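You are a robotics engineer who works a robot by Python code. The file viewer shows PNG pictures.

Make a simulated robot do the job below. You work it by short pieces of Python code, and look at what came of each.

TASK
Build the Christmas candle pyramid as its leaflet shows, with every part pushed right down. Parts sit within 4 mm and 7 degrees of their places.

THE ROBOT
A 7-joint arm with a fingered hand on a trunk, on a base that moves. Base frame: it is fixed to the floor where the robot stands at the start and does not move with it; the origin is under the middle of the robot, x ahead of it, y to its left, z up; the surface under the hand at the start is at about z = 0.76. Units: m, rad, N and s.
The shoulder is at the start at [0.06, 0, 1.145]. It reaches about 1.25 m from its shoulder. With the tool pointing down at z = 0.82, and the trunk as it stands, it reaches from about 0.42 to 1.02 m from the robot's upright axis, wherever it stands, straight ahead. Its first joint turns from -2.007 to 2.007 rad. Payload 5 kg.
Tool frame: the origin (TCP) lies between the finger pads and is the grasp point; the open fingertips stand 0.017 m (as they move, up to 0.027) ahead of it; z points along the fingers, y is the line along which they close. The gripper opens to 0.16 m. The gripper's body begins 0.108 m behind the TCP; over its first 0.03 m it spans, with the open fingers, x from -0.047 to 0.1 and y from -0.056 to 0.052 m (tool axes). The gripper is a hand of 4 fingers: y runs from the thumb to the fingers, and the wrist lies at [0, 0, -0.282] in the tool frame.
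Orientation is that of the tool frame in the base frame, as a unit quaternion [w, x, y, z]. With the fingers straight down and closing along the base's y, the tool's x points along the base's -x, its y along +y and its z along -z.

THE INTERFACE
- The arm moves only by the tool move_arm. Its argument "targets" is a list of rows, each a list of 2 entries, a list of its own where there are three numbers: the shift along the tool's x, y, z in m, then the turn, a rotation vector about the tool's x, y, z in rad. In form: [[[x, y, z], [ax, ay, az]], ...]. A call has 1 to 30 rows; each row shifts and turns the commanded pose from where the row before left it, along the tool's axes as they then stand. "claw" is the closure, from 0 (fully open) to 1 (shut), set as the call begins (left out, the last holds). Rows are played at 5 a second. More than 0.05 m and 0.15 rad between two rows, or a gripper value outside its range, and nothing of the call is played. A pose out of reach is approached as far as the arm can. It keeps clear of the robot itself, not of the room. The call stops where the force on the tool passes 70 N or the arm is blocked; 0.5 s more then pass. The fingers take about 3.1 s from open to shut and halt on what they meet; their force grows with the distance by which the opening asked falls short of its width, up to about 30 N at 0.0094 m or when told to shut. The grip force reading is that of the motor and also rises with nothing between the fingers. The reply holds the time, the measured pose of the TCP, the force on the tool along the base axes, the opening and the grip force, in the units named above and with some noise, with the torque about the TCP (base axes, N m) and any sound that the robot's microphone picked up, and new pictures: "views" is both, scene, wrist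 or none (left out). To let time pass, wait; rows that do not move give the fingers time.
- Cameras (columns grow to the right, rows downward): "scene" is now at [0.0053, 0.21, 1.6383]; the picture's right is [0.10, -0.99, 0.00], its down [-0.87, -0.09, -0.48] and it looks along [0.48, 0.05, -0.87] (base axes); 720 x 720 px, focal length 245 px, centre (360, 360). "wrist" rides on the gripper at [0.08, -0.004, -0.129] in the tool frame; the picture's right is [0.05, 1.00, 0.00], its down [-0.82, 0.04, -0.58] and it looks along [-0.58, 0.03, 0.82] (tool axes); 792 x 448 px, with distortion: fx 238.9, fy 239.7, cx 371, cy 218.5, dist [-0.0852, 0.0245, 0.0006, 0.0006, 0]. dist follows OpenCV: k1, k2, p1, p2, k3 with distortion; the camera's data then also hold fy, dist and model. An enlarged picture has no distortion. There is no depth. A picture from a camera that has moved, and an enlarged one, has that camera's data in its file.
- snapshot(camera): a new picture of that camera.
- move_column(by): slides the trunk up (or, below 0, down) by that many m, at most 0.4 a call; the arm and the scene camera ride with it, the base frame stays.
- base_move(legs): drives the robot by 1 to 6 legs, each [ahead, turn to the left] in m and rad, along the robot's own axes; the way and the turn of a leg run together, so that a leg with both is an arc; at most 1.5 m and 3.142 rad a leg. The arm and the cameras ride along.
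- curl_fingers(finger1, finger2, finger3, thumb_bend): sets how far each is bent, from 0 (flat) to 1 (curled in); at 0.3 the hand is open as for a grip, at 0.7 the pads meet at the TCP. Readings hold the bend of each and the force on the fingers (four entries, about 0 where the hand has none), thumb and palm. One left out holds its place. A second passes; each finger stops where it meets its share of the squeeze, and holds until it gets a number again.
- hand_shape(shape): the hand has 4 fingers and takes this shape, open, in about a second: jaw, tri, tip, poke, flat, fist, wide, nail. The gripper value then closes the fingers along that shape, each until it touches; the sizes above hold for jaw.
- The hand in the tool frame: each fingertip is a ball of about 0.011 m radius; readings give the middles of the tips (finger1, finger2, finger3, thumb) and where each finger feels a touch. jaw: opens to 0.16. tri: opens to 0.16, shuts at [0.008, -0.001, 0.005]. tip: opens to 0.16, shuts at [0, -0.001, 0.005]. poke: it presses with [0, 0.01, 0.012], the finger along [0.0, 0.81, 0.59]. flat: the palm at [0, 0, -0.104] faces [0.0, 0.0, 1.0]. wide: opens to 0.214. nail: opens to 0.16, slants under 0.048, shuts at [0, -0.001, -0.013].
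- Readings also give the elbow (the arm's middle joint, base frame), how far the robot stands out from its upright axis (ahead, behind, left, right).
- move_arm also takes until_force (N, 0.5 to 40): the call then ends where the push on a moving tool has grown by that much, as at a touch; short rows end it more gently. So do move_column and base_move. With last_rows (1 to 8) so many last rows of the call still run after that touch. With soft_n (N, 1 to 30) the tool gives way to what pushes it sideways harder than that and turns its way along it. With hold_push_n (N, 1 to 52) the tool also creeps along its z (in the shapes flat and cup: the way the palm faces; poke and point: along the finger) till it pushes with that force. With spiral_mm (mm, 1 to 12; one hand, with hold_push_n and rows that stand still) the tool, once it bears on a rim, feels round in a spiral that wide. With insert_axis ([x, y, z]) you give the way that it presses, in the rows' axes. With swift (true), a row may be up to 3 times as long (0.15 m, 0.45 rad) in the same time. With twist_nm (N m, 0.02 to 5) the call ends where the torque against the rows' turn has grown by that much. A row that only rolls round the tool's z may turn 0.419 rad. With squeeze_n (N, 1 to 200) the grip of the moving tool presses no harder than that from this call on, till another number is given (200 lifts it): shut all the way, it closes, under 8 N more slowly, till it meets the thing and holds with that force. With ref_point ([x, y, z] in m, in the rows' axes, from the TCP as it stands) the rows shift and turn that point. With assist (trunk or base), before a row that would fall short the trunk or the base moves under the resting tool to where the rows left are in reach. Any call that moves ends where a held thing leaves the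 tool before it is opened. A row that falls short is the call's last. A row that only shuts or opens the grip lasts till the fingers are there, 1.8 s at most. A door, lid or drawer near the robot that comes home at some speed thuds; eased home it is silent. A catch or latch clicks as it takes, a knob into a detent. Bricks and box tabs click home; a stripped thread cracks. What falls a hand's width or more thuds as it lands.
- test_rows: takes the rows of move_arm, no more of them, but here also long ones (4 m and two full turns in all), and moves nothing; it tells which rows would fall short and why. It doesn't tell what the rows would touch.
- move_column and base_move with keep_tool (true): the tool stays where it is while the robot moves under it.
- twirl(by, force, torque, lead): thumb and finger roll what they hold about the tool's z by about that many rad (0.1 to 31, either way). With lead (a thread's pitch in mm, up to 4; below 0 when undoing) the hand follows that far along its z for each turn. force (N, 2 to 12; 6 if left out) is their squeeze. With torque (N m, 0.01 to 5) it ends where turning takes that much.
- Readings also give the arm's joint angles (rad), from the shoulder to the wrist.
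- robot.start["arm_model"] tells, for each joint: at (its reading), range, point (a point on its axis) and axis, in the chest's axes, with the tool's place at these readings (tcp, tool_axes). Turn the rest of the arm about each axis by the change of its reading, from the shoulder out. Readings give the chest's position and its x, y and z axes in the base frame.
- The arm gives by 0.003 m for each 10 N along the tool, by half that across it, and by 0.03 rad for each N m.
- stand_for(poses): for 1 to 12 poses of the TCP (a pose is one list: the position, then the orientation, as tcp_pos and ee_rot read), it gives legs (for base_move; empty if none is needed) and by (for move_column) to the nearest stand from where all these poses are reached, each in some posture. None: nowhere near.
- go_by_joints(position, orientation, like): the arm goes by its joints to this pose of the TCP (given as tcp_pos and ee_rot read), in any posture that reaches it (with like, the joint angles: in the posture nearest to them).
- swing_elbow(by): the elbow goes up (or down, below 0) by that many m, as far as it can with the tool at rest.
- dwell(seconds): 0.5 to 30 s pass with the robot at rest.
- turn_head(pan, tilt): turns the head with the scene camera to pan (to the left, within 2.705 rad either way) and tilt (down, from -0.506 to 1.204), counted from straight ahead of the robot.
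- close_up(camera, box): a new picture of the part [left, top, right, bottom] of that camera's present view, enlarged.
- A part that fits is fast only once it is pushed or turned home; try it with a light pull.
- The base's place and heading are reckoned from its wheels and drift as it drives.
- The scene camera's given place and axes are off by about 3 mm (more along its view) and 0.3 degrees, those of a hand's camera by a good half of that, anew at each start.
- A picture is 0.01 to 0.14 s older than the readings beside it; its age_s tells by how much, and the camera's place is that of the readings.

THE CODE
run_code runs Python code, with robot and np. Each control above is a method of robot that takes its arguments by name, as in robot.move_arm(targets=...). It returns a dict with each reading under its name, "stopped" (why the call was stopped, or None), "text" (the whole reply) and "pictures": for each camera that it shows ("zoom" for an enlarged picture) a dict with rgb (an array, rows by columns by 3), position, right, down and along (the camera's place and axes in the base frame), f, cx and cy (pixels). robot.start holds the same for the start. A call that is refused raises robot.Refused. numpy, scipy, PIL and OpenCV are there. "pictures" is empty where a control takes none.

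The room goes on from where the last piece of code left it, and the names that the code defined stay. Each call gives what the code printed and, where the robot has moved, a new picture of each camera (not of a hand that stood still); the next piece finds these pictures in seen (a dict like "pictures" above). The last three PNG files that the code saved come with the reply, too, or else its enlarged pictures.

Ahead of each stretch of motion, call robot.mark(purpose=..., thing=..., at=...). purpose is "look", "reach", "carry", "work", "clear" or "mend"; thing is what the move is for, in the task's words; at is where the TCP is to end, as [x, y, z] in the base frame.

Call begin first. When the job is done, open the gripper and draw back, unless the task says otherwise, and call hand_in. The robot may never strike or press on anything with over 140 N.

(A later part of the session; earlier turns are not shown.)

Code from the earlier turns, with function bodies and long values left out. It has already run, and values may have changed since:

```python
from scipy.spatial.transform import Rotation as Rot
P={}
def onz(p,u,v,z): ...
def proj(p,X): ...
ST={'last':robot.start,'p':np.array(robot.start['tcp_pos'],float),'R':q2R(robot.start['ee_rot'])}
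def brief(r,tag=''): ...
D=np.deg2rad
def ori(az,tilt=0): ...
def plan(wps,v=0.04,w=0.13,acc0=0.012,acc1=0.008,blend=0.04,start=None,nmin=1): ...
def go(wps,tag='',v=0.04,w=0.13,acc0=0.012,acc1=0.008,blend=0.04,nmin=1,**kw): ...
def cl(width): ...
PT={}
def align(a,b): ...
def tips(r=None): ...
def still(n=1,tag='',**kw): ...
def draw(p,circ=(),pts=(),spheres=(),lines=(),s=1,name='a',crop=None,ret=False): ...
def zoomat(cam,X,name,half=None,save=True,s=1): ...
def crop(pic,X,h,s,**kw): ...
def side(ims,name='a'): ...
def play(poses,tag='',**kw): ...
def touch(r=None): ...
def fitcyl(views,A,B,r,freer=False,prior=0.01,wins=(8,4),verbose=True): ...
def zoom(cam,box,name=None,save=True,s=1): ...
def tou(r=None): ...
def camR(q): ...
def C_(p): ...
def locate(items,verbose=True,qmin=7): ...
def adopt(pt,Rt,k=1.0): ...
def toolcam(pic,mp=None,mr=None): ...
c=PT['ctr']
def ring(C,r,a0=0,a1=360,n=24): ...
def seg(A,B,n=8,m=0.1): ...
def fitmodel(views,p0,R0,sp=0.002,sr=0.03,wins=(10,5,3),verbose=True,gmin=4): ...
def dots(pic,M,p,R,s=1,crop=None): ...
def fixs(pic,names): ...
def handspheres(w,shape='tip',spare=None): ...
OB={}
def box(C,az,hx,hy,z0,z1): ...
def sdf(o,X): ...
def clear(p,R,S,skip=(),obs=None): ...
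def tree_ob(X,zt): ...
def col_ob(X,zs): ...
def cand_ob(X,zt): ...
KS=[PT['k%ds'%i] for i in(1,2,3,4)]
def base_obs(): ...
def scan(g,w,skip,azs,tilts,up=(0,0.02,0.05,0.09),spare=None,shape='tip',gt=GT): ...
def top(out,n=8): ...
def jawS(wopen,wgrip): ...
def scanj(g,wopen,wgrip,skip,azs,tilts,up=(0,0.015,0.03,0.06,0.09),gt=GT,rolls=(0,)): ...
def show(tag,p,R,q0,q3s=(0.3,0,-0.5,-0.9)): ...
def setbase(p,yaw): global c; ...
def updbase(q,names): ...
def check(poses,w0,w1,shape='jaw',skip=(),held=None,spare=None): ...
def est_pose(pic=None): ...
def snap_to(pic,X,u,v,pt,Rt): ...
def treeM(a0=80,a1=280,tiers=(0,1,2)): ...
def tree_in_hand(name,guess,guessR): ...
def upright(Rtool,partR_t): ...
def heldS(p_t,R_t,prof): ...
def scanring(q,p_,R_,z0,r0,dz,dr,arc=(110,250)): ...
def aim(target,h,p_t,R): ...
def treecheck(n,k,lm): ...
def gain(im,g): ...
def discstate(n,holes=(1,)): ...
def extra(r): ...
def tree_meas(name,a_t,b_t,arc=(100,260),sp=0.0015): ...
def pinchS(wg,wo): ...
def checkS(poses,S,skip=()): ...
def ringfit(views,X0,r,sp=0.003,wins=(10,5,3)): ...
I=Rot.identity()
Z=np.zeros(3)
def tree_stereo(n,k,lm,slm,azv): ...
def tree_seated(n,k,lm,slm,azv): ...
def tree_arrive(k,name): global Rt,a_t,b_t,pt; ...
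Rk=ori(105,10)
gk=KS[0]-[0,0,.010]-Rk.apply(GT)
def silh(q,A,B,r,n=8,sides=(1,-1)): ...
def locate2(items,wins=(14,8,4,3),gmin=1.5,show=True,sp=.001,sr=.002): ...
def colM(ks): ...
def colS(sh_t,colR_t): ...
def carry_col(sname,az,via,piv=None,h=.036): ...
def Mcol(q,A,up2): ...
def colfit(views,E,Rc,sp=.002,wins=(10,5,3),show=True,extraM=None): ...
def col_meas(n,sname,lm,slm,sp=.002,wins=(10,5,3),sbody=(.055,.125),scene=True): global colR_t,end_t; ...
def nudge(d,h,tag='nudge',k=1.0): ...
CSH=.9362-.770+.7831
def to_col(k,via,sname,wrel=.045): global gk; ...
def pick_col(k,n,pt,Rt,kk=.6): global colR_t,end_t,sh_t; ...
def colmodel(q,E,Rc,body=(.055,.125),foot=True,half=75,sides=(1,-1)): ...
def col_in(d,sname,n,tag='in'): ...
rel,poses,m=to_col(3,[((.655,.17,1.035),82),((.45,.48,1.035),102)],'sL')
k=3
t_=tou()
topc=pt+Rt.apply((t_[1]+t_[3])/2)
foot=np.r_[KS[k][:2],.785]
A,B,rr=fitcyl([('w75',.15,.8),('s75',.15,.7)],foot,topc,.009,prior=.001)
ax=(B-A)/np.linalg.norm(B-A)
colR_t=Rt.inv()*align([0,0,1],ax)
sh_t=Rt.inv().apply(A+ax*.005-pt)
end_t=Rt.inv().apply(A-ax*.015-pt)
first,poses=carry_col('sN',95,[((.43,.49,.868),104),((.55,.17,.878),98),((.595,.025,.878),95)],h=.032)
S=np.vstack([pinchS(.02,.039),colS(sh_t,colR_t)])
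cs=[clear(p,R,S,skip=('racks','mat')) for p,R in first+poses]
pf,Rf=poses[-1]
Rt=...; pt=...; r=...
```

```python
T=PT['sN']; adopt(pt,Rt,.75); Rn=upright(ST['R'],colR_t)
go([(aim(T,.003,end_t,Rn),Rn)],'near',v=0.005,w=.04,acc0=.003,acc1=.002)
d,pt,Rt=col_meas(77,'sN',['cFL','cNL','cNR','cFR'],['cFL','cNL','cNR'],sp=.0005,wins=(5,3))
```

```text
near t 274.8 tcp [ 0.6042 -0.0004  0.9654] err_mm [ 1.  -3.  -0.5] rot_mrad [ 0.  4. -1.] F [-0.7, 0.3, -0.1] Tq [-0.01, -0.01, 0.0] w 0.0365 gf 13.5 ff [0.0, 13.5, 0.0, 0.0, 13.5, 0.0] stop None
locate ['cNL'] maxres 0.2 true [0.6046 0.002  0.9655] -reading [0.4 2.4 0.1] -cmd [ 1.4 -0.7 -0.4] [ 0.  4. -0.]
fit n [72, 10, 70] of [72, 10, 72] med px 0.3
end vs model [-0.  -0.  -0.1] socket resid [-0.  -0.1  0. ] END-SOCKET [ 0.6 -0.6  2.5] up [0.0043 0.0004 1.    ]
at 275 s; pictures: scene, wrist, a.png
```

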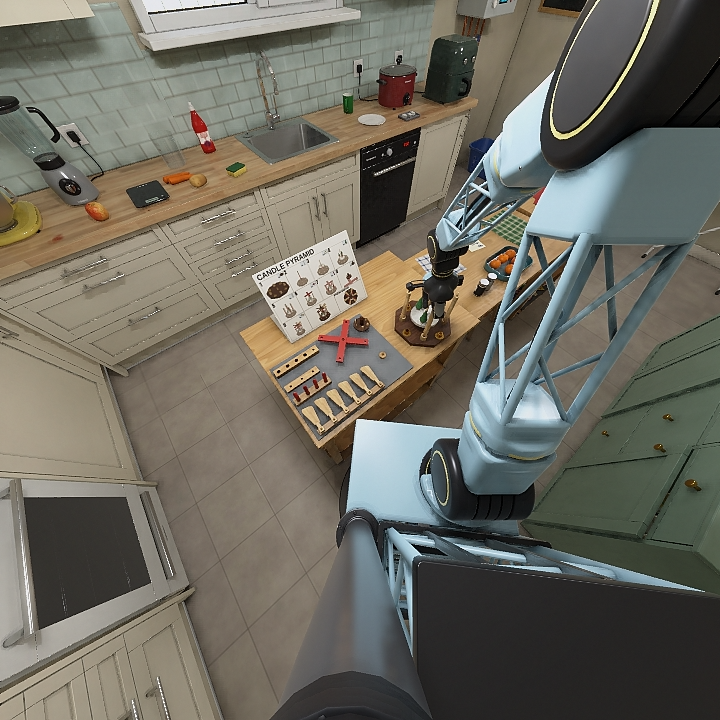

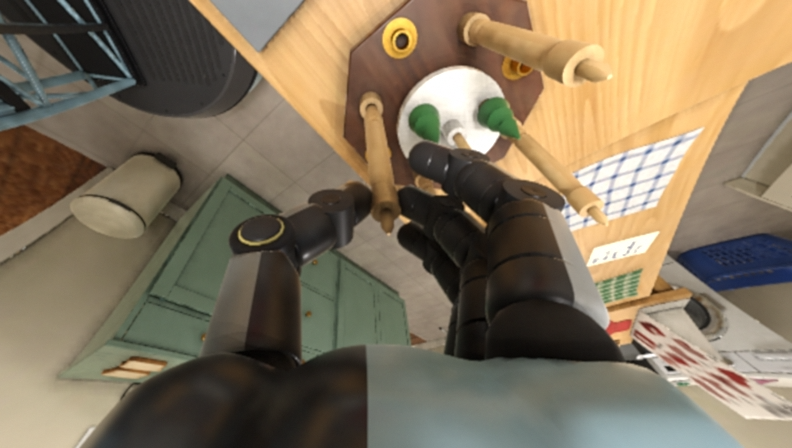

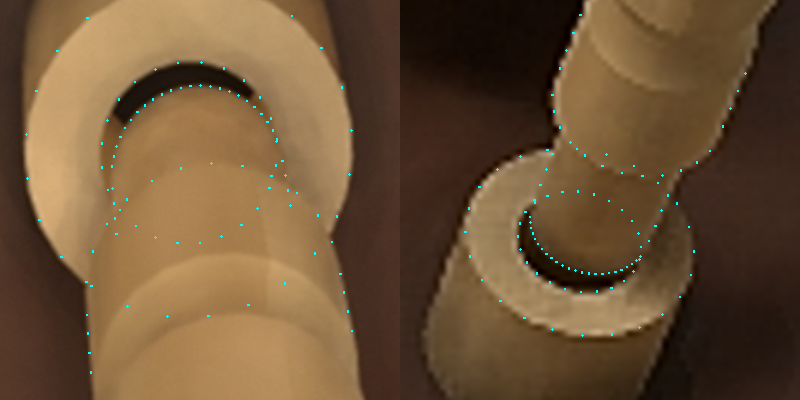

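```python
col_in(d,'sN',78)
zoomat('scene',PT['xC'],'s78x',half=45,s=1.4)
```

```text
in t 278.1 tcp [0.6055 0.0023 0.9424] err_mm [ 3.  -0.9  0. ] rot_mrad [ 0.  4. -1.] F [0.5, 0.1, 1.4] Tq [0.03, -0.01, 0.03] w 0.0361 gf 14.6 ff [0.1, 13.9, 0.1, 0.0, 14.0, 0.0] stop stopped in row 14: the force on the tool changed by as much as was asked; the commanded pose now lies on the row's line, as far along as the tool got
depth 21.0  [-, [0.0002, 0.0173, 0.0059], -, [0.0004, -0.0011, 0.004]] []
at 278 s; pictures: scene, wrist, a.png, s78x.png
```

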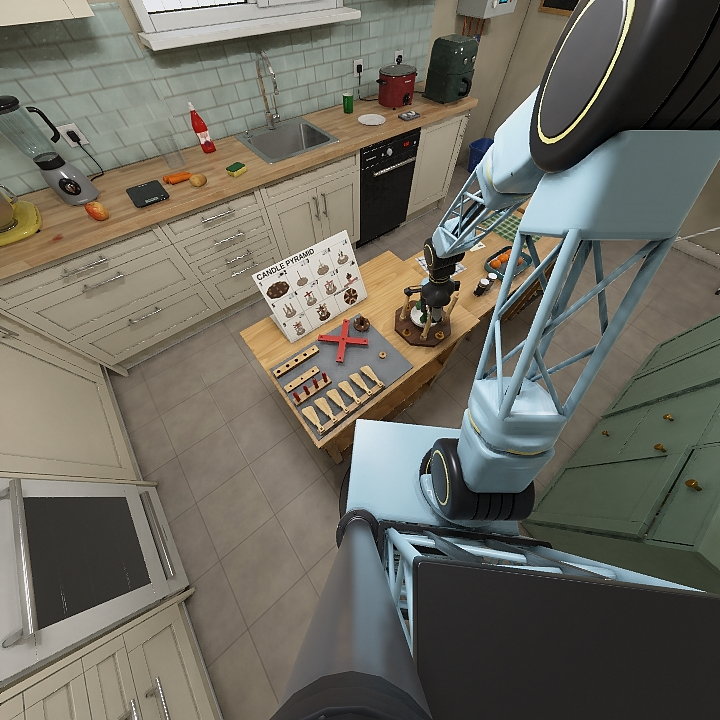

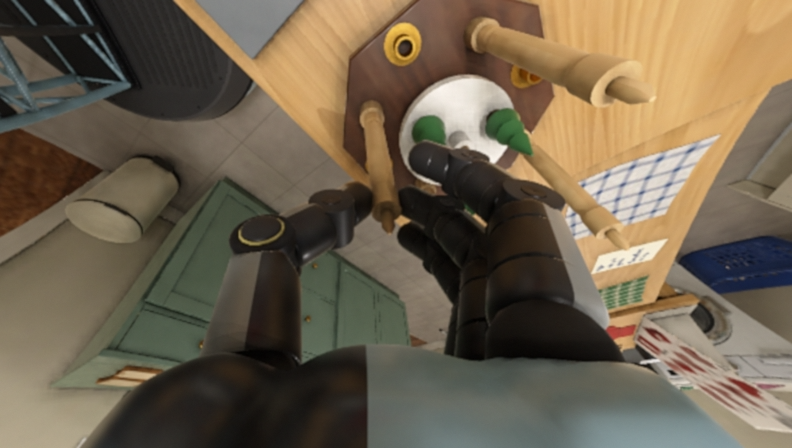

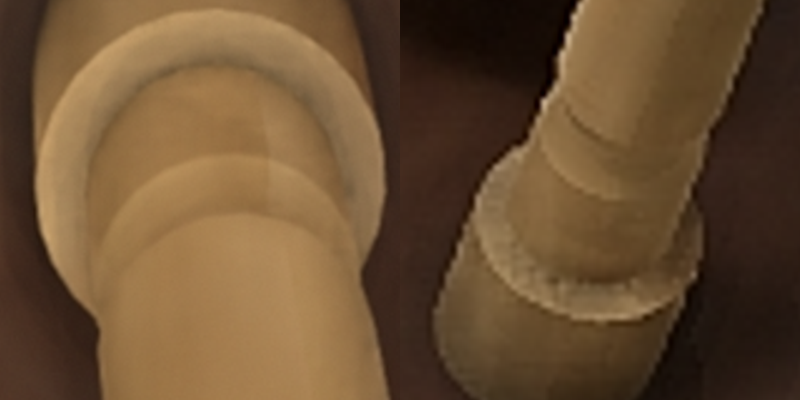

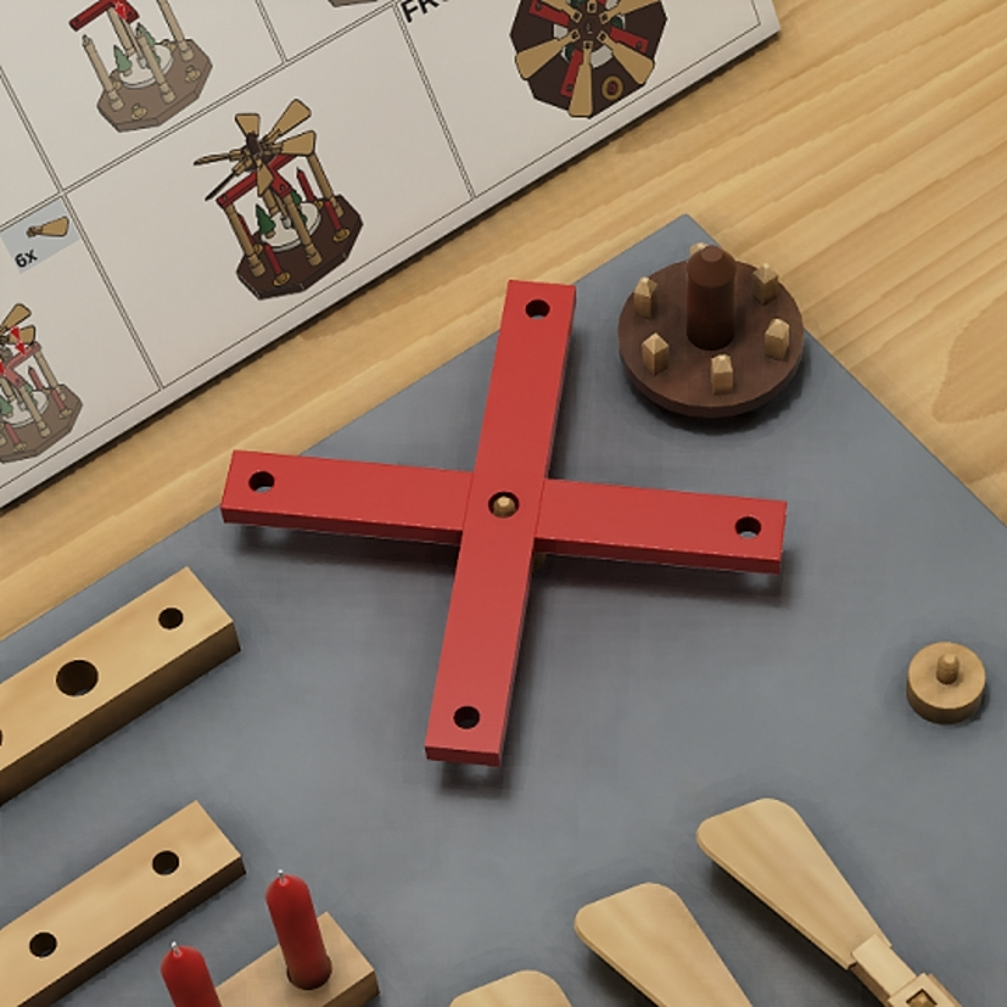

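```python
print(OB['cross'],OB['hub'],OB['leaflet'])
ax_=PT['xL']-PT['xR']; azx=np.rad2deg(np.arctan2(ax_[1],ax_[0])); ux=ax_/np.linalg.norm(ax_); print(azx)
Rx=ori(azx,0); gx=PT['xC']-ux*.060-[0,0,.005]-Rx.apply([0,-.0007,.005])
for w in(.026,.04,.046): print(w,[(round(a*1000),b) for a,b in [clear(gx+[0,0,h],Rx,handspheres(w,'jaw'),skip=('cross',)) for h in(0,.02,.04)]],round(clear(gx,Rx,handspheres(w,'jaw'))[0]*1000,1))
p0=ST['p'].copy(); R0_=ST['R']; t_=tou(); yo=(t_[1][1]+t_[3][1])/2+.0007; sy=R0_.apply([0,yo,0])
rel=[(p0+[0,0,.0005],R0_),(p0+[0,0,.001],R0_),(p0+sy*.4+[0,0,.002],R0_),(p0+sy*.8+[0,0,.005],R0_)]
OB['pcolsN']=col_ob(PT['sN'],CSH)
wps=[(p0+sy+[0,0,.062],R0_),(np.array([.565,.10,1.015]),ori(93,6)),(gx+[0,-.02,.13],ori(azx,1)),(gx+[0,0,.08],Rx),(gx+[0,0,.04],Rx)]
poses=plan(wps,v=.045,w=.145,start=rel[-1],acc0=.008,blend=.04)
cs=[clear(p,R,handspheres(.046,'jaw')) for p,R in poses]; print([(round(a*1000),b) for a,b in cs],len(poses))
```

```text
[('b', array([0.56  , 0.3339]), np.float64(-0.008726646259971648), 0.103, 0.013, 0.78, 0.8002), ('b', array([0.56  , 0.3339]), np.float64(-0.008726646259971648), 0.013, 0.103, 0.78, 0.8002)] [('c', array([0.6575, 0.2673]), 0.036, 0.7664, 0.797), ('c', array([0.6575, 0.2673]), 0.032, 0.7664, 0.81), ('c', array([0.6575, 0.2673]), 0.009, 0.7664, np.float64(0.8318039822373502))] [('b', array([0.7043, 0.414 ]), np.float64(0.7766715171374766), 0.01, 0.22, 0.7664, 0.7924), ('b', array([0.7146, 0.4242]), np.float64(0.7766715171374766), 0.01, 0.22, 0.7664, 0.8184), ('b', array([0.7249, 0.4343]), np.float64(0.7766715171374766), 0.01, 0.22, 0.7664, 0.8443999999999999), ('b', array([0.7353, 0.4445]), np.float64(0.7766715171374766), 0.01, 0.22, 0.7664, 0.8704), ('b', array([0.7456, 0.4547]), np.float64(0.7766715171374766), 0.01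, 0.22, 0.7664, 0.8964), ('b', array([0.756 , 0.4648]), np.float64(0.7766715171374766), 0.01, 0.22, 0.7664, 0.9224), ('b', array([0.7663, 0.475 ]), np.float64(0.7766715171374766), 0.01, 0.22, 0.7664, 0.9483999999999999), ('b', array([0.7767, 0.4852]), np.float64(0.7766715171374766), 0.01, 0.22, 0.7664, 0.9743999999999999), ('b', array([0.787 , 0.4953]), np.float64(0.7766715171374766), 0.01, 0.22, 0.7664, 1.0004), ('b', array([0.7973, 0.5055]), np.float64(0.7766715171374766), 0.01, 0.22, 0.7664, 1.0264), ('b', array([0.8077, 0.5156]), np.float64(0.7766715171374766), 0.01, 0.22, 0.7664, 1.0524)]
89.50798938165451
0.026 [(14, 'mat'), (27, 'hub'), (39, 'hub')] -0.8
0.04 [(12, 'hub'), (23, 'hub'), (33, 'hub')] 6.1
0.046 [(9, 'hub'), (20, 'hub'), (30, 'hub')] 6.6
[(11, 'pcolsN'), (14, 'pcolsN'), (19, 'pcolsN'), (32, 'pcolsN'), (34, 'pcolsN'), (57, 'pcolsN'), (89, 'pcolsL'), (94, 'pcolsL'), (111, 'pcolsL'), (95, 'hub'), (73, 'hub'), (56, 'hub'), (39, 'cross'), (28, 'cross'), (24, 'cross')] 15
at 278 s; pictures: none, as the robot has not moved
```

```python
robot.mark(purpose='clear',thing='column',at=(ST['p']+[0,0,.065]).tolist())
play(rel,'release',claw=cl(.047))
robot.mark(purpose='reach',thing='cross',at=gx.tolist())
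play(poses,'to cross',claw=cl(.040))
zoom('wrist',[170,0,570,226],'w79',s=1.4); zoomat('scene',c+[0,0,0.1],'s79',s=1.4)
pt,Rt=locate([('w79',['xC','xN','xF','xR'])])
```

```text
release t 280.4 tcp [0.6107 0.0032 0.9483] err_mm [ 1.2 -0.6  0.5] rot_mrad [ 0.  4. -1.] F [-0.3, -0.1, -0.1] Tq [0.02, 0.02, 0.0] w 0.0477 gf 0.1 ff [0.0, 0.1, 0.0, 0.0, 0.1, 0.1] stop None
to cross t 283.9 tcp [0.5593 0.2736 0.8391] err_mm [-0.9 -0.3 -1.1] rot_mrad [0. 0. 9.] F [0.3, -0.7, 0.1] Tq [0.01, 0.01, 0.02] w 0.0405 gf 0.1 ff [0.0, 0.0, 0.1, 0.0, 0.0, 0.1] stop None
locate ['xC', 'xN', 'xF'] maxres 0.5 true [0.5597 0.2742 0.839 ] -reading [ 0.4  0.6 -0.1] -cmd [-0.5  0.4 -1.2] [1. 1. 7.]
at 284 s; pictures: scene, wrist, w79.png, s79.png
```

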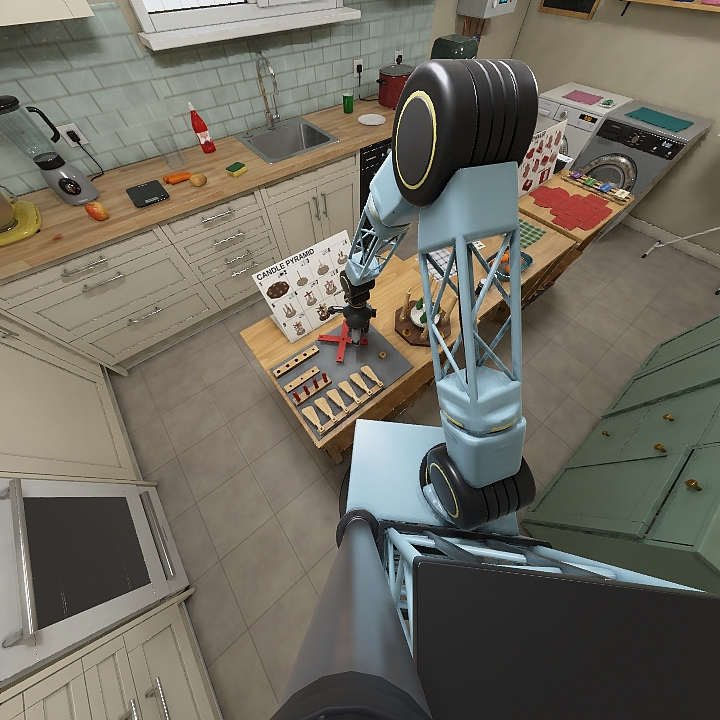

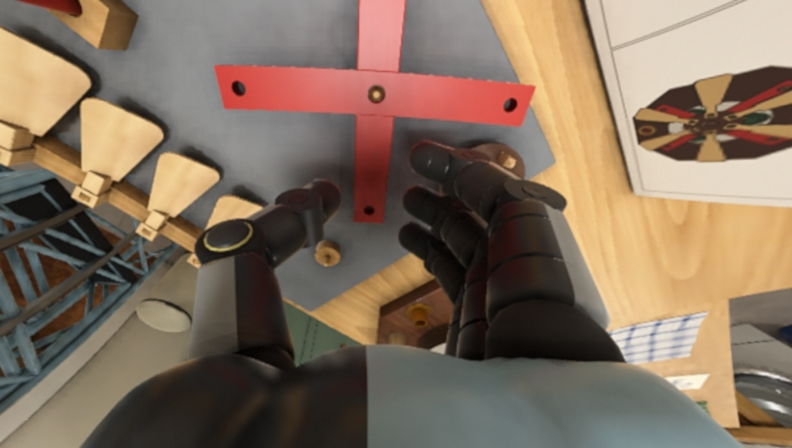

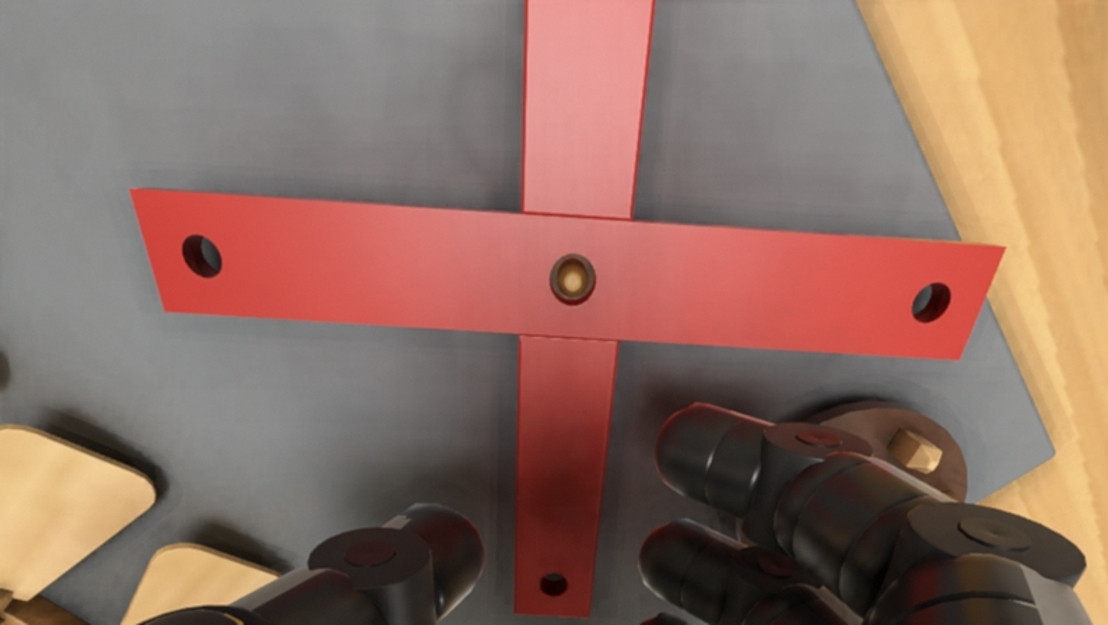

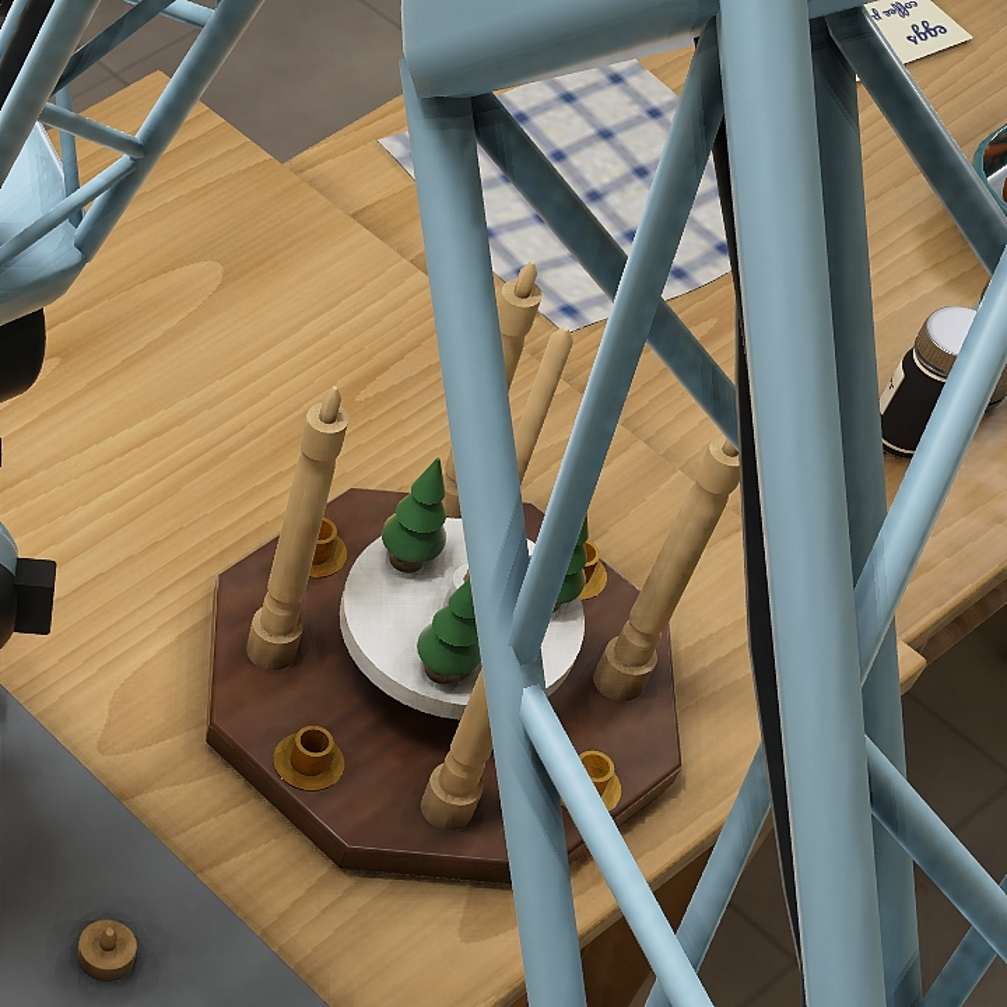

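```python
adopt(pt,Rt,.4)
go([(gx,Rx)],'down',v=.014,acc0=.006,acc1=.004,squeeze_n=25)
still(1,'close',claw=1.0); print(touch(),ST['last']['fingertips'])
def crossM(parts='NFC'):
    h=.013;L=.103;M=[ring([0,0,0],.00565,n=16)]
    for k,(u,v) in dict(F=([1,0,0],[0,1,0]),N=([-1,0,0],[0,1,0]),L=([0,1,0],[1,0,0]),R=([0,-1,0],[1,0,0])).items():
        u=np.array(u,float);v=np.array(v,float)
        if k in parts: M+=[ring(u*.09,.0045,n=16),seg(u*.02+v*h,u*L+v*h,8),seg(u*.02-v*h,u*L-v*h,8),seg(u*L-v*h,u*L+v*h,4)]
    return M
Rc0=Rot.from_euler('z',D(azx-90))
def cross_meas(n,x_t,xR_t,wins=(14,8,4,3),parts='NF'):
    zoom('wrist',[160,0,590,243],'w%s'%n,save=False); zoom('wrist',[175,40,375,153],'w%sb'%n,save=False); zoom('wrist',[375,50,575,163],'w%sc'%n,save=False)
    V=[(toolcam('w%s'%n),crossM(parts)+[seg([s_*.013,.016,0],[s_*.013,.04,0],4) for s_ in(1,-1)]),(toolcam('w%sb'%n),crossM('N')),(toolcam('w%sc'%n),crossM('F'))]
    a,b=fitmodel(V,x_t,xR_t,sp=.002,sr=.03,wins=wins)
    print('centre in tool',np.round(a*1000,1),'turn',np.round(np.rad2deg((b*xR_t.inv()).as_rotvec()),2))
    P['tmp']=V[0][0]; dots('tmp',V[0][1],a,b,s=1.5).save('a.png'); return a,b
x_t=ST['R'].inv().apply(PT['xC']-ST['p']); xR_t=ST['R'].inv()*Rc0
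x_t,xR_t=cross_meas(80,x_t,xR_t)
```

```text
down t 285.5 tcp [0.5597 0.2728 0.8001] err_mm [-0.5 -1.1 -0.1] rot_mrad [ 3.  3. -3.] F [-0.2, -0.5, -0.3] Tq [0.0, 0.0, -0.01] w 0.0405 gf 0.0 ff [0.0, 0.0, 0.1, 0.1, 0.1, 0.0] stop None
close t 286.8 tcp [0.5598 0.2727 0.8003] err_mm [-0.4 -1.2  0.1] rot_mrad [ 3.  3. -3.] F [-0.7, -0.6, -0.3] Tq [0.02, -0.03, 0.02] w 0.0226 gf 25.2 ff [2.1, 3.6, 2.2, 0.0, 8.0, 0.0] stop None
 [[0.0297, 0.0128, 0.0059], [0.0002, 0.0122, 0.0063], [-0.0312, 0.0136, 0.0052], [-0.0006, -0.0139, 0.0035]] [[0.0296, 0.021, 0.0063], [0.0011, 0.0208, 0.0063], [-0.0292, 0.0218, 0.0061], [0.0, -0.0241, 0.004]]
fit n [95, 45, 45] of [96, 52, 52] med px 0.19
centre in tool [59.2 -1.7  0.8] turn [ 0.01 -0.37 -1.28]
at 287 s; pictures: scene, wrist, a.png
```

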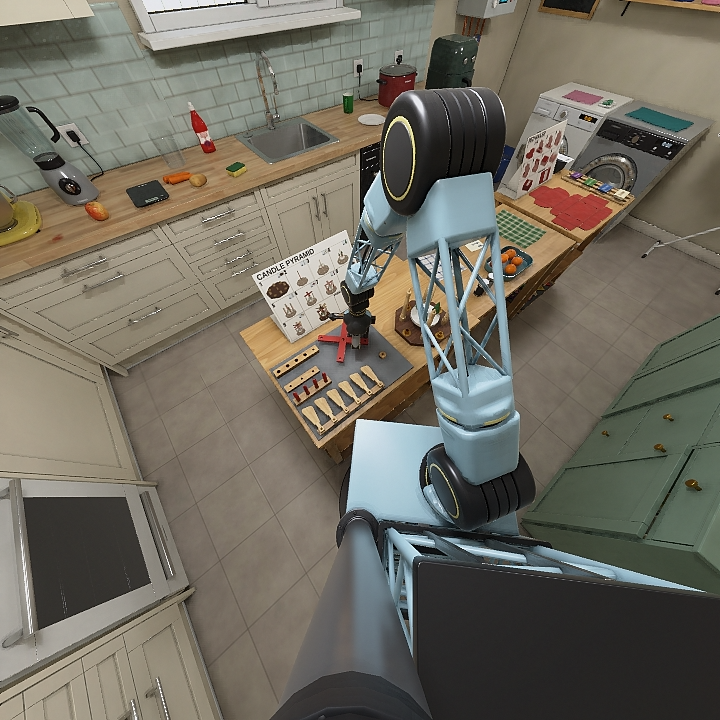

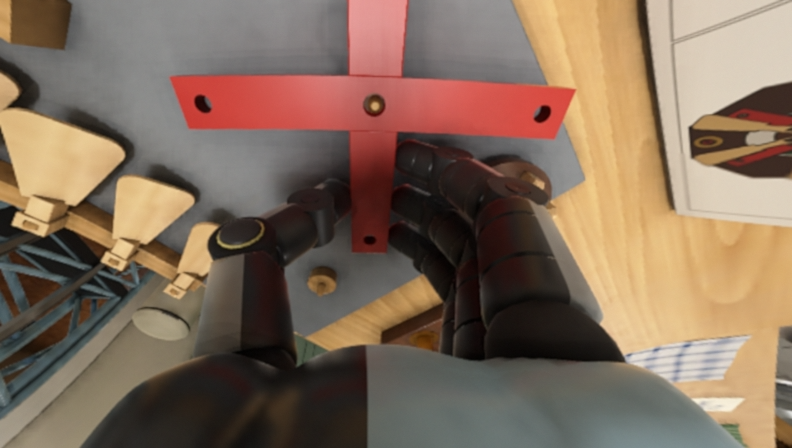

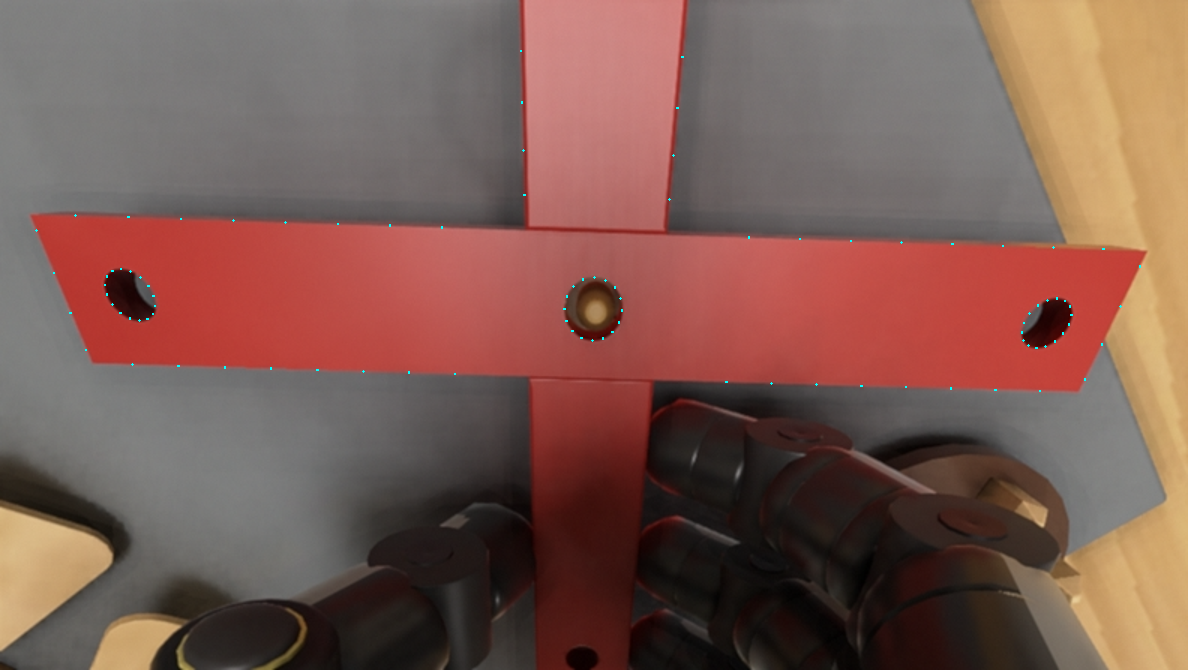

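```python
Tc=np.r_[c[:2],CSH+.010]
robot.mark(purpose='carry',thing='cross',at=aim(Tc,0,x_t,ST['R']).tolist())
p0=ST['p'].copy()
r=play([(p0+[0,0,z],ST['R']) for z in(.001,.003,.006,.010,.015,.02)],'lift',squeeze_n=30); print(touch())
x_t,xR_t=cross_meas(81,x_t,xR_t)
```

```text
lift t 288.5 tcp [0.5605 0.2723 0.8202] err_mm [ 0.3 -1.6  0. ] rot_mrad [ 0.  3. -3.] F [0.0, -0.6, -1.6] Tq [-0.06, -0.01, -0.02] w 0.0225 gf 30.0 ff [8.4, 10.4, 8.9, 0.0, 27.5, 0.0] stop None
 [[0.0299, 0.0134, 0.0047], [0.0001, 0.013, 0.0062], [-0.0294, 0.0141, 0.0054], [-0.0005, -0.013, 0.0043]]
fit n [96, 43, 47] of [96, 52, 52] med px 0.23
centre in tool [59.2  0.1  0.3] turn [ 2.51 -0.13  0.35]
at 289 s; pictures: scene, wrist, a.png
```

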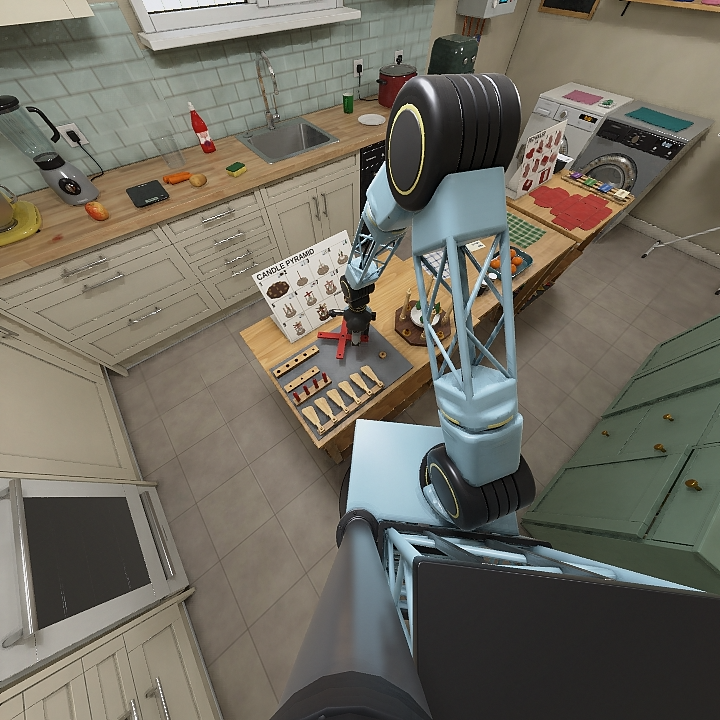

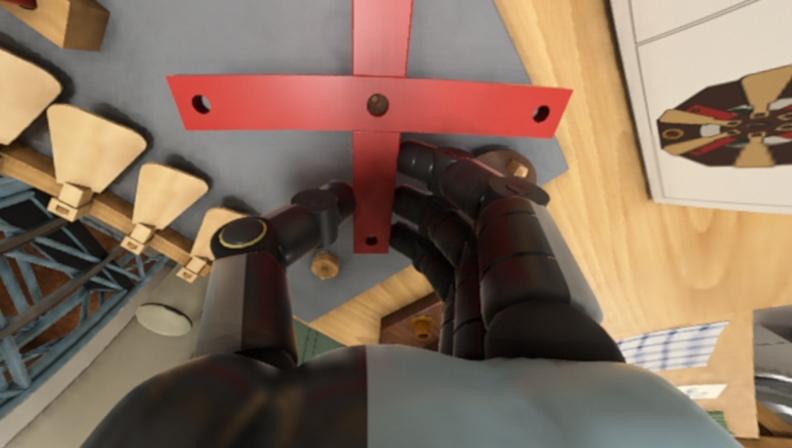

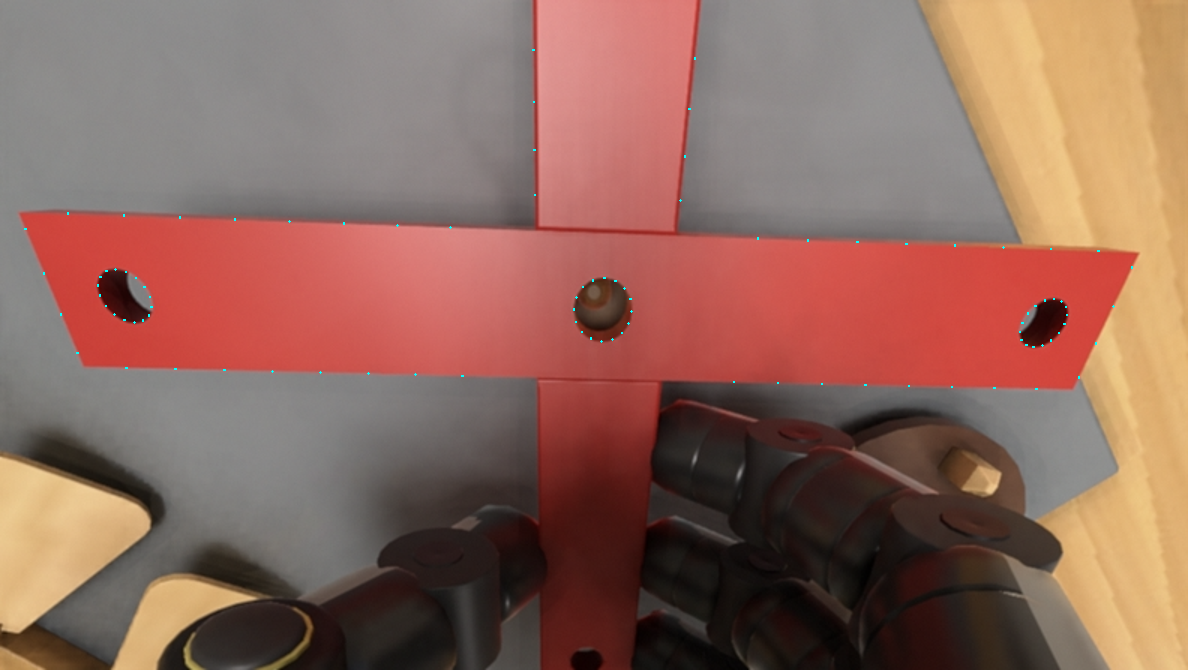

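```python
yawb=np.arctan2(*(PT['sF']-PT['sN'])[[1,0]]); Rcb=Rot.from_euler('z',yawb)
Rn=Rcb*xR_t.inv(); del OB['cross']
SX=np.array([[*(x_t+xR_t.apply([a*u+b*v for u,v in((1,0),(0,1))]+[-.005]) if False else x_t+xR_t.apply(pt_)),.006] for a,b in [(0,0)] for pt_ in [[u,v,-.005] for u in np.arange(-.1,.101,.01) for v in(-.009,0,.009)]+[[v,u,-.005] for u in np.arange(-.1,.101,.01) for v in(-.009,0,.009)]])
x0=ST['p']+ST['R'].apply(x_t)
W=[x0+[0,0,.05],np.array([.60,.26,1.0]),np.array([.675,.10,1.055]),np.r_[c[:2],1.052],np.r_[c[:2],1.033]]
poses=plan([(w_-Rn.apply(x_t),Rn) for w_ in W],v=.04,w=.12,acc0=.008,acc1=.006,blend=.04)
S=np.vstack([handspheres(.026,'jaw'),SX]); cs=[clear(p,R,S) for p,R in poses]; print([(round(a*1000),b) for a,b in cs],len(poses))
assert min(a for a,b in cs)>.008
play(poses,'carry cross'); print(touch())
x_t,xR_t=cross_meas(82,x_t,xR_t)
zoomat('scene',c+[0,0,0.13],'s82',s=1.4)
```

```text
[(20, 'hub'), (26, 'hub'), (42, 'hub'), (55, 'hub'), (77, 'hub'), (108, 'hub'), (101, 'pcolsL'), (83, 'pcolsL'), (60, 'pcolsL'), (55, 'pcolsL'), (37, 'shaft'), (21, 'shaft'), (24, 'shaft'), (24, 'shaft'), (25, 'shaft'), (22, 'shaft'), (14, 'shaft'), (10, 'shaft')] 18
carry cross t 292.5 tcp [ 0.7016 -0.0598  1.0332] err_mm [ 1.4 -2.8  0.4] rot_mrad [2. 3. 5.] F [0.1, -0.1, 0.3] Tq [-0.05, 0.0, -0.01] w 0.0222 gf 30.1 ff [7.8, 11.0, 8.6, 0.1, 27.6, 0.1] stop None
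 [[0.0303, 0.0129, 0.0055], [-0.0007, 0.0129, 0.0065], [-0.0303, 0.0127, 0.0062], [-0.0001, -0.0129, 0.0036]]
fit n [94, 43, 47] of [96, 52, 52] med px 0.23
centre in tool [59.3  0.1  0.5] turn [-0.2   0.15  0.22]
at 292 s; pictures: scene, wrist, a.png, s82.png
```

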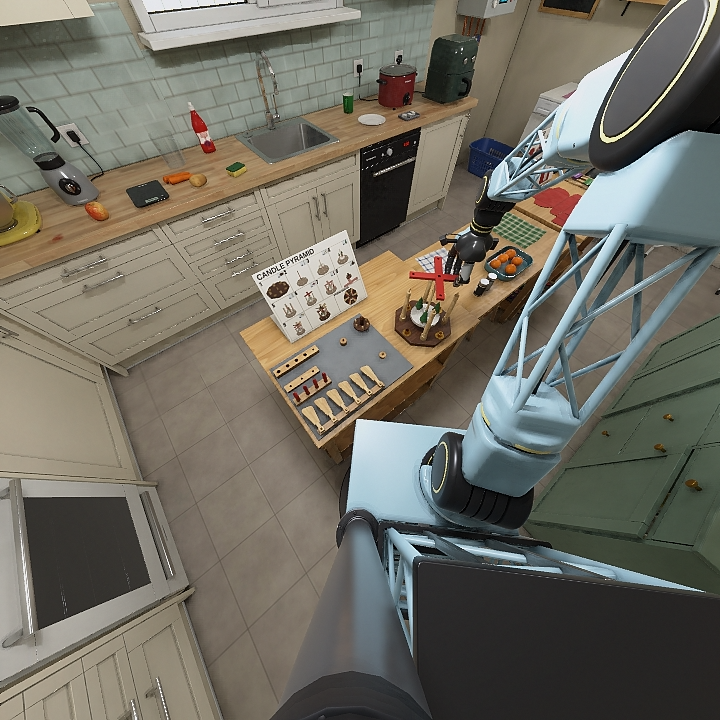

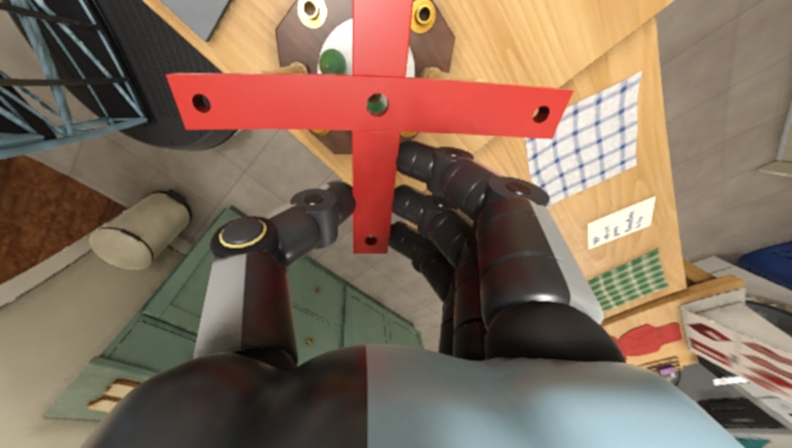

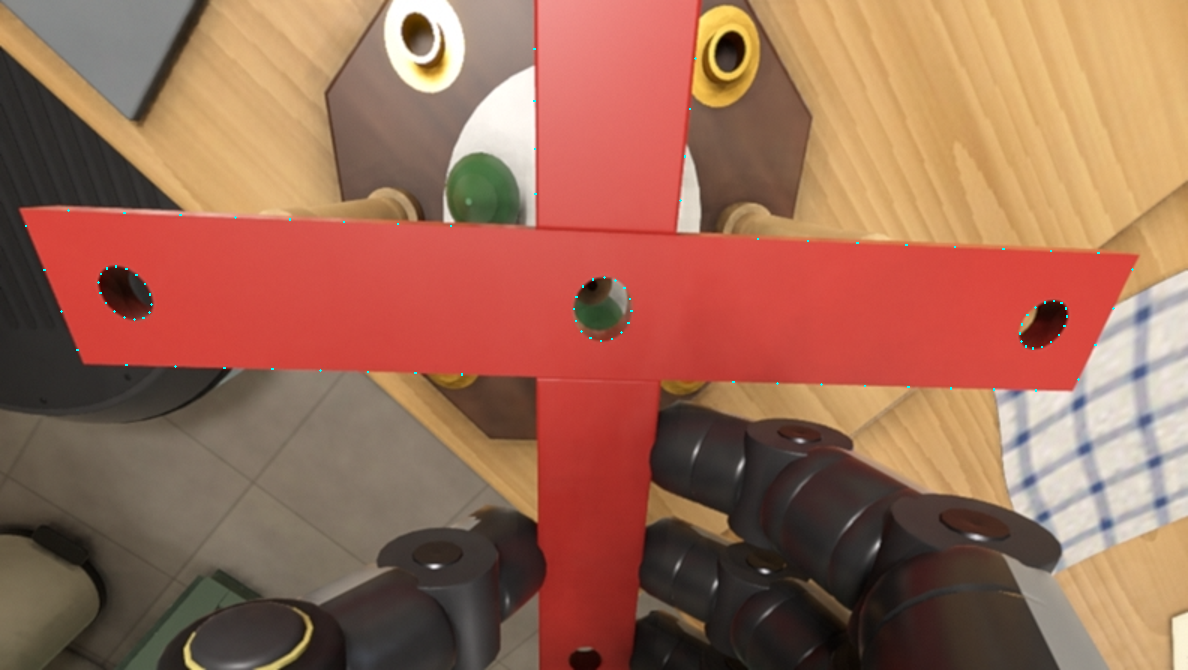

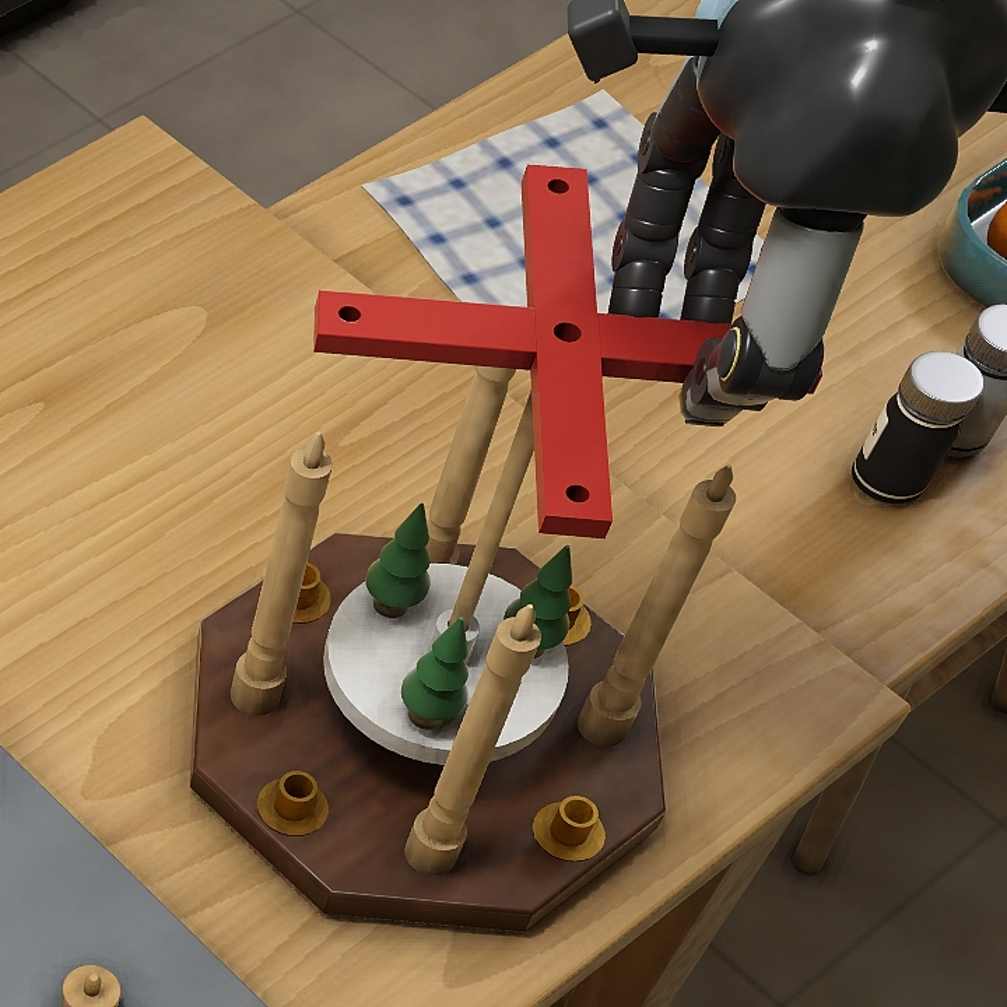

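```python
zoom('wrist',[312,65,444,140],'w82d',save=False)
print(fixs('s82',['cNL','cNR']))
pt,Rt=locate([('w82',['cNL','cFL']),('w82d',[])])
Xc,Rc=pt+Rt.apply(x_t),Rt*xR_t; print('wrist: centre',np.round(1000*(Xc-c),1),np.round(np.rad2deg((Rc*Rcb.inv()).as_rotvec()),2))
Xs,Rs=fitmodel([(P['s82'],crossM('NFL'))],Xc,Rc,sp=.001,sr=.005,wins=(8,4,3)); print('scene: centre',np.round(1000*(Xs-c),1),np.round(np.rad2deg((Rs*Rcb.inv()).as_rotvec()),2))
TOP={}
for k in('sL','sN','sR'):
    X=ringfit([('s82',(0,360))],np.r_[PT[k][:2],CSH],.0095,sp=.001,wins=(8,4,3)); X=onz(P['s82'],*proj(P['s82'],X),CSH); TOP[k]=X; print(k,np.round(1000*(X-PT[k]),1))
side([dots('w82d',[ring(np.r_[c[:2],1.011],.0012,n=10),ring(np.r_[c[:2],1.003],.005),ring(Xc,.00565),ring(Xc-[0,0,.01],.00565)],Z,I,s=4,crop=(Xc,260)),dots('s82',[ring(np.r_[PT[k][:2],CSH],.0095) for k in('sL','sN','sR')]+[ring(np.r_[PT[k][:2],CSH+.0183],.001,n=4) for k in('sL','sN','sR')]+silh(P['s82'],c+[0,0,.06],c+[0,0,.18],.005),Z,I,s=2,crop=(400,560,1100,1000))])
```

```text
[[0.1, 0.2], [0.1, 0.3]]
locate ['cNL', 'cFL'] maxres 0.4 true [ 0.7015 -0.0583  1.0333] -reading [-0.1  1.5  0.1] -cmd [ 1.3 -1.3  0.5] [2. 4. 3.]
wrist: centre [  1.1  -1.2 230.4] [ 0.29  0.02 -0.02]
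fit n [123] of [124] med px 0.03
scene: centre [  0.7  -0.9 229.8] [ 0.27 -0.07 -0.08]
sL [ -0.4   0.1 146.2]
sN [ -0.4   0.2 146.2]
sR [ -0.2   0.3 146.2]
at 292 s; pictures: a.png
```

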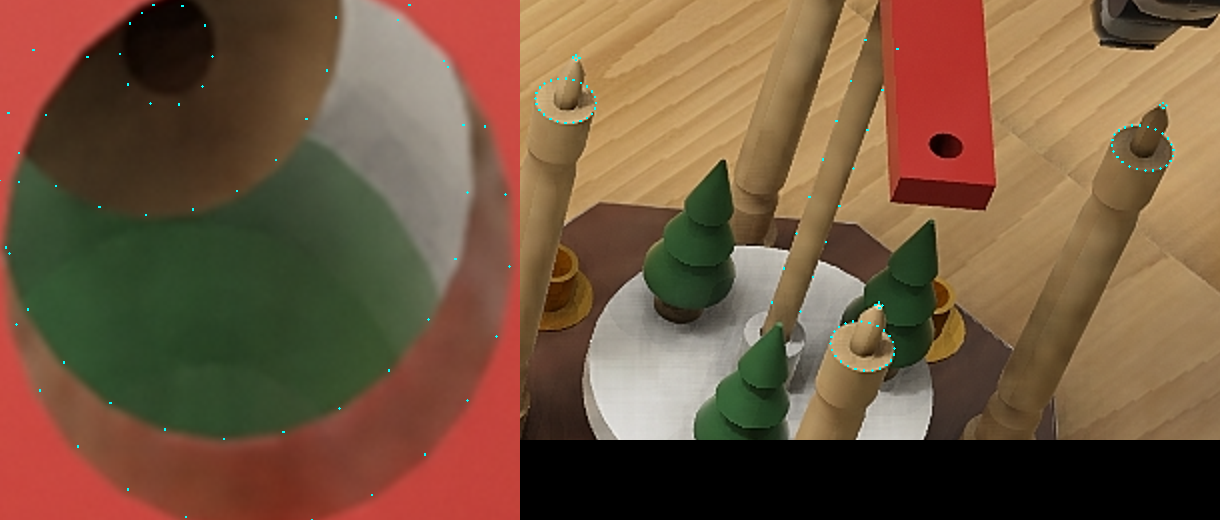

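```python
adopt(pt,Rt,.75); Rn=Rcb*xR_t.inv()
zs=[1.031,1.028,1.024,1.0205,1.0175,1.0145,1.011,1.007,1.002,.997,.992,.988,.9845,.982]
r=play([(np.r_[c[:2],z]-Rn.apply(x_t),Rn) for z in zs],'over shaft',until_force=3)
def cross_check(n):
    global x_t,xR_t
    x_t,xR_t=cross_meas(n,x_t,xR_t,wins=(6,3)); zoomat('scene',c+[0,0,0.13],'s%s'%n,save=False); print(fixs('s%s'%n,['cNL','cNR']))
    pt,Rt=locate([('w%s'%n,['cNL','cFL'])])
    Xc,Rc=pt+Rt.apply(x_t),Rt*xR_t; print('wrist: centre',np.round(1000*(Xc-c),1),np.round(np.rad2deg((Rc*Rcb.inv()).as_rotvec()),2))
    Xs,Rs=fitmodel([(P['s%s'%n],crossM('NFL')[1:])],Xc,Rc,sp=.001,sr=.005,wins=(8,4,3)); print('scene: centre',np.round(1000*(Xs-c),1),np.round(np.rad2deg((Rs*Rcb.inv()).as_rotvec()),2))
    side([crop('s%s'%n,c+[0,0,.13],450,1.7),draw('w%s'%n,ret=True)]); return pt,Rt,(Xc+Xs)/2,Rc
pt,Rt,Xc,Rc=cross_check(83)
```

```text
over shaft t 295.6 tcp [ 0.6999 -0.0571  0.9807] err_mm [-0.6 -0.  -1.4] rot_mrad [ 5. -1.  1.] F [-0.2, 0.7, 0.1] Tq [-0.02, 0.02, 0.01] w 0.0215 gf 30.3 ff [7.4, 11.4, 8.3, 0.0, 27.1, 0.0] stop None
fit n [95, 42, 42] of [96, 52, 52] med px 0.27
centre in tool [59.3 -0.4  0.6] turn [-1.02 -0.08  0.01]
[[-0.2, 0.3], [-0.3, 0.3]]
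locate ['cFL'] maxres 0.2 true [ 0.7004 -0.056   0.9818] -reading [0.5 1.1 1.1] -cmd [-0.1  1.1 -0.3] [ 4. -2. -0.]
wrist: centre [ -0.6   1.1 178.7] [ 0.15 -1.11 -0.04]
fit n [107] of [108] med px 0.02
scene: centre [ -0.9   1.4 178.5] [ 0.21 -1.14 -0.09]
at 296 s; pictures: scene, wrist, a.png
```

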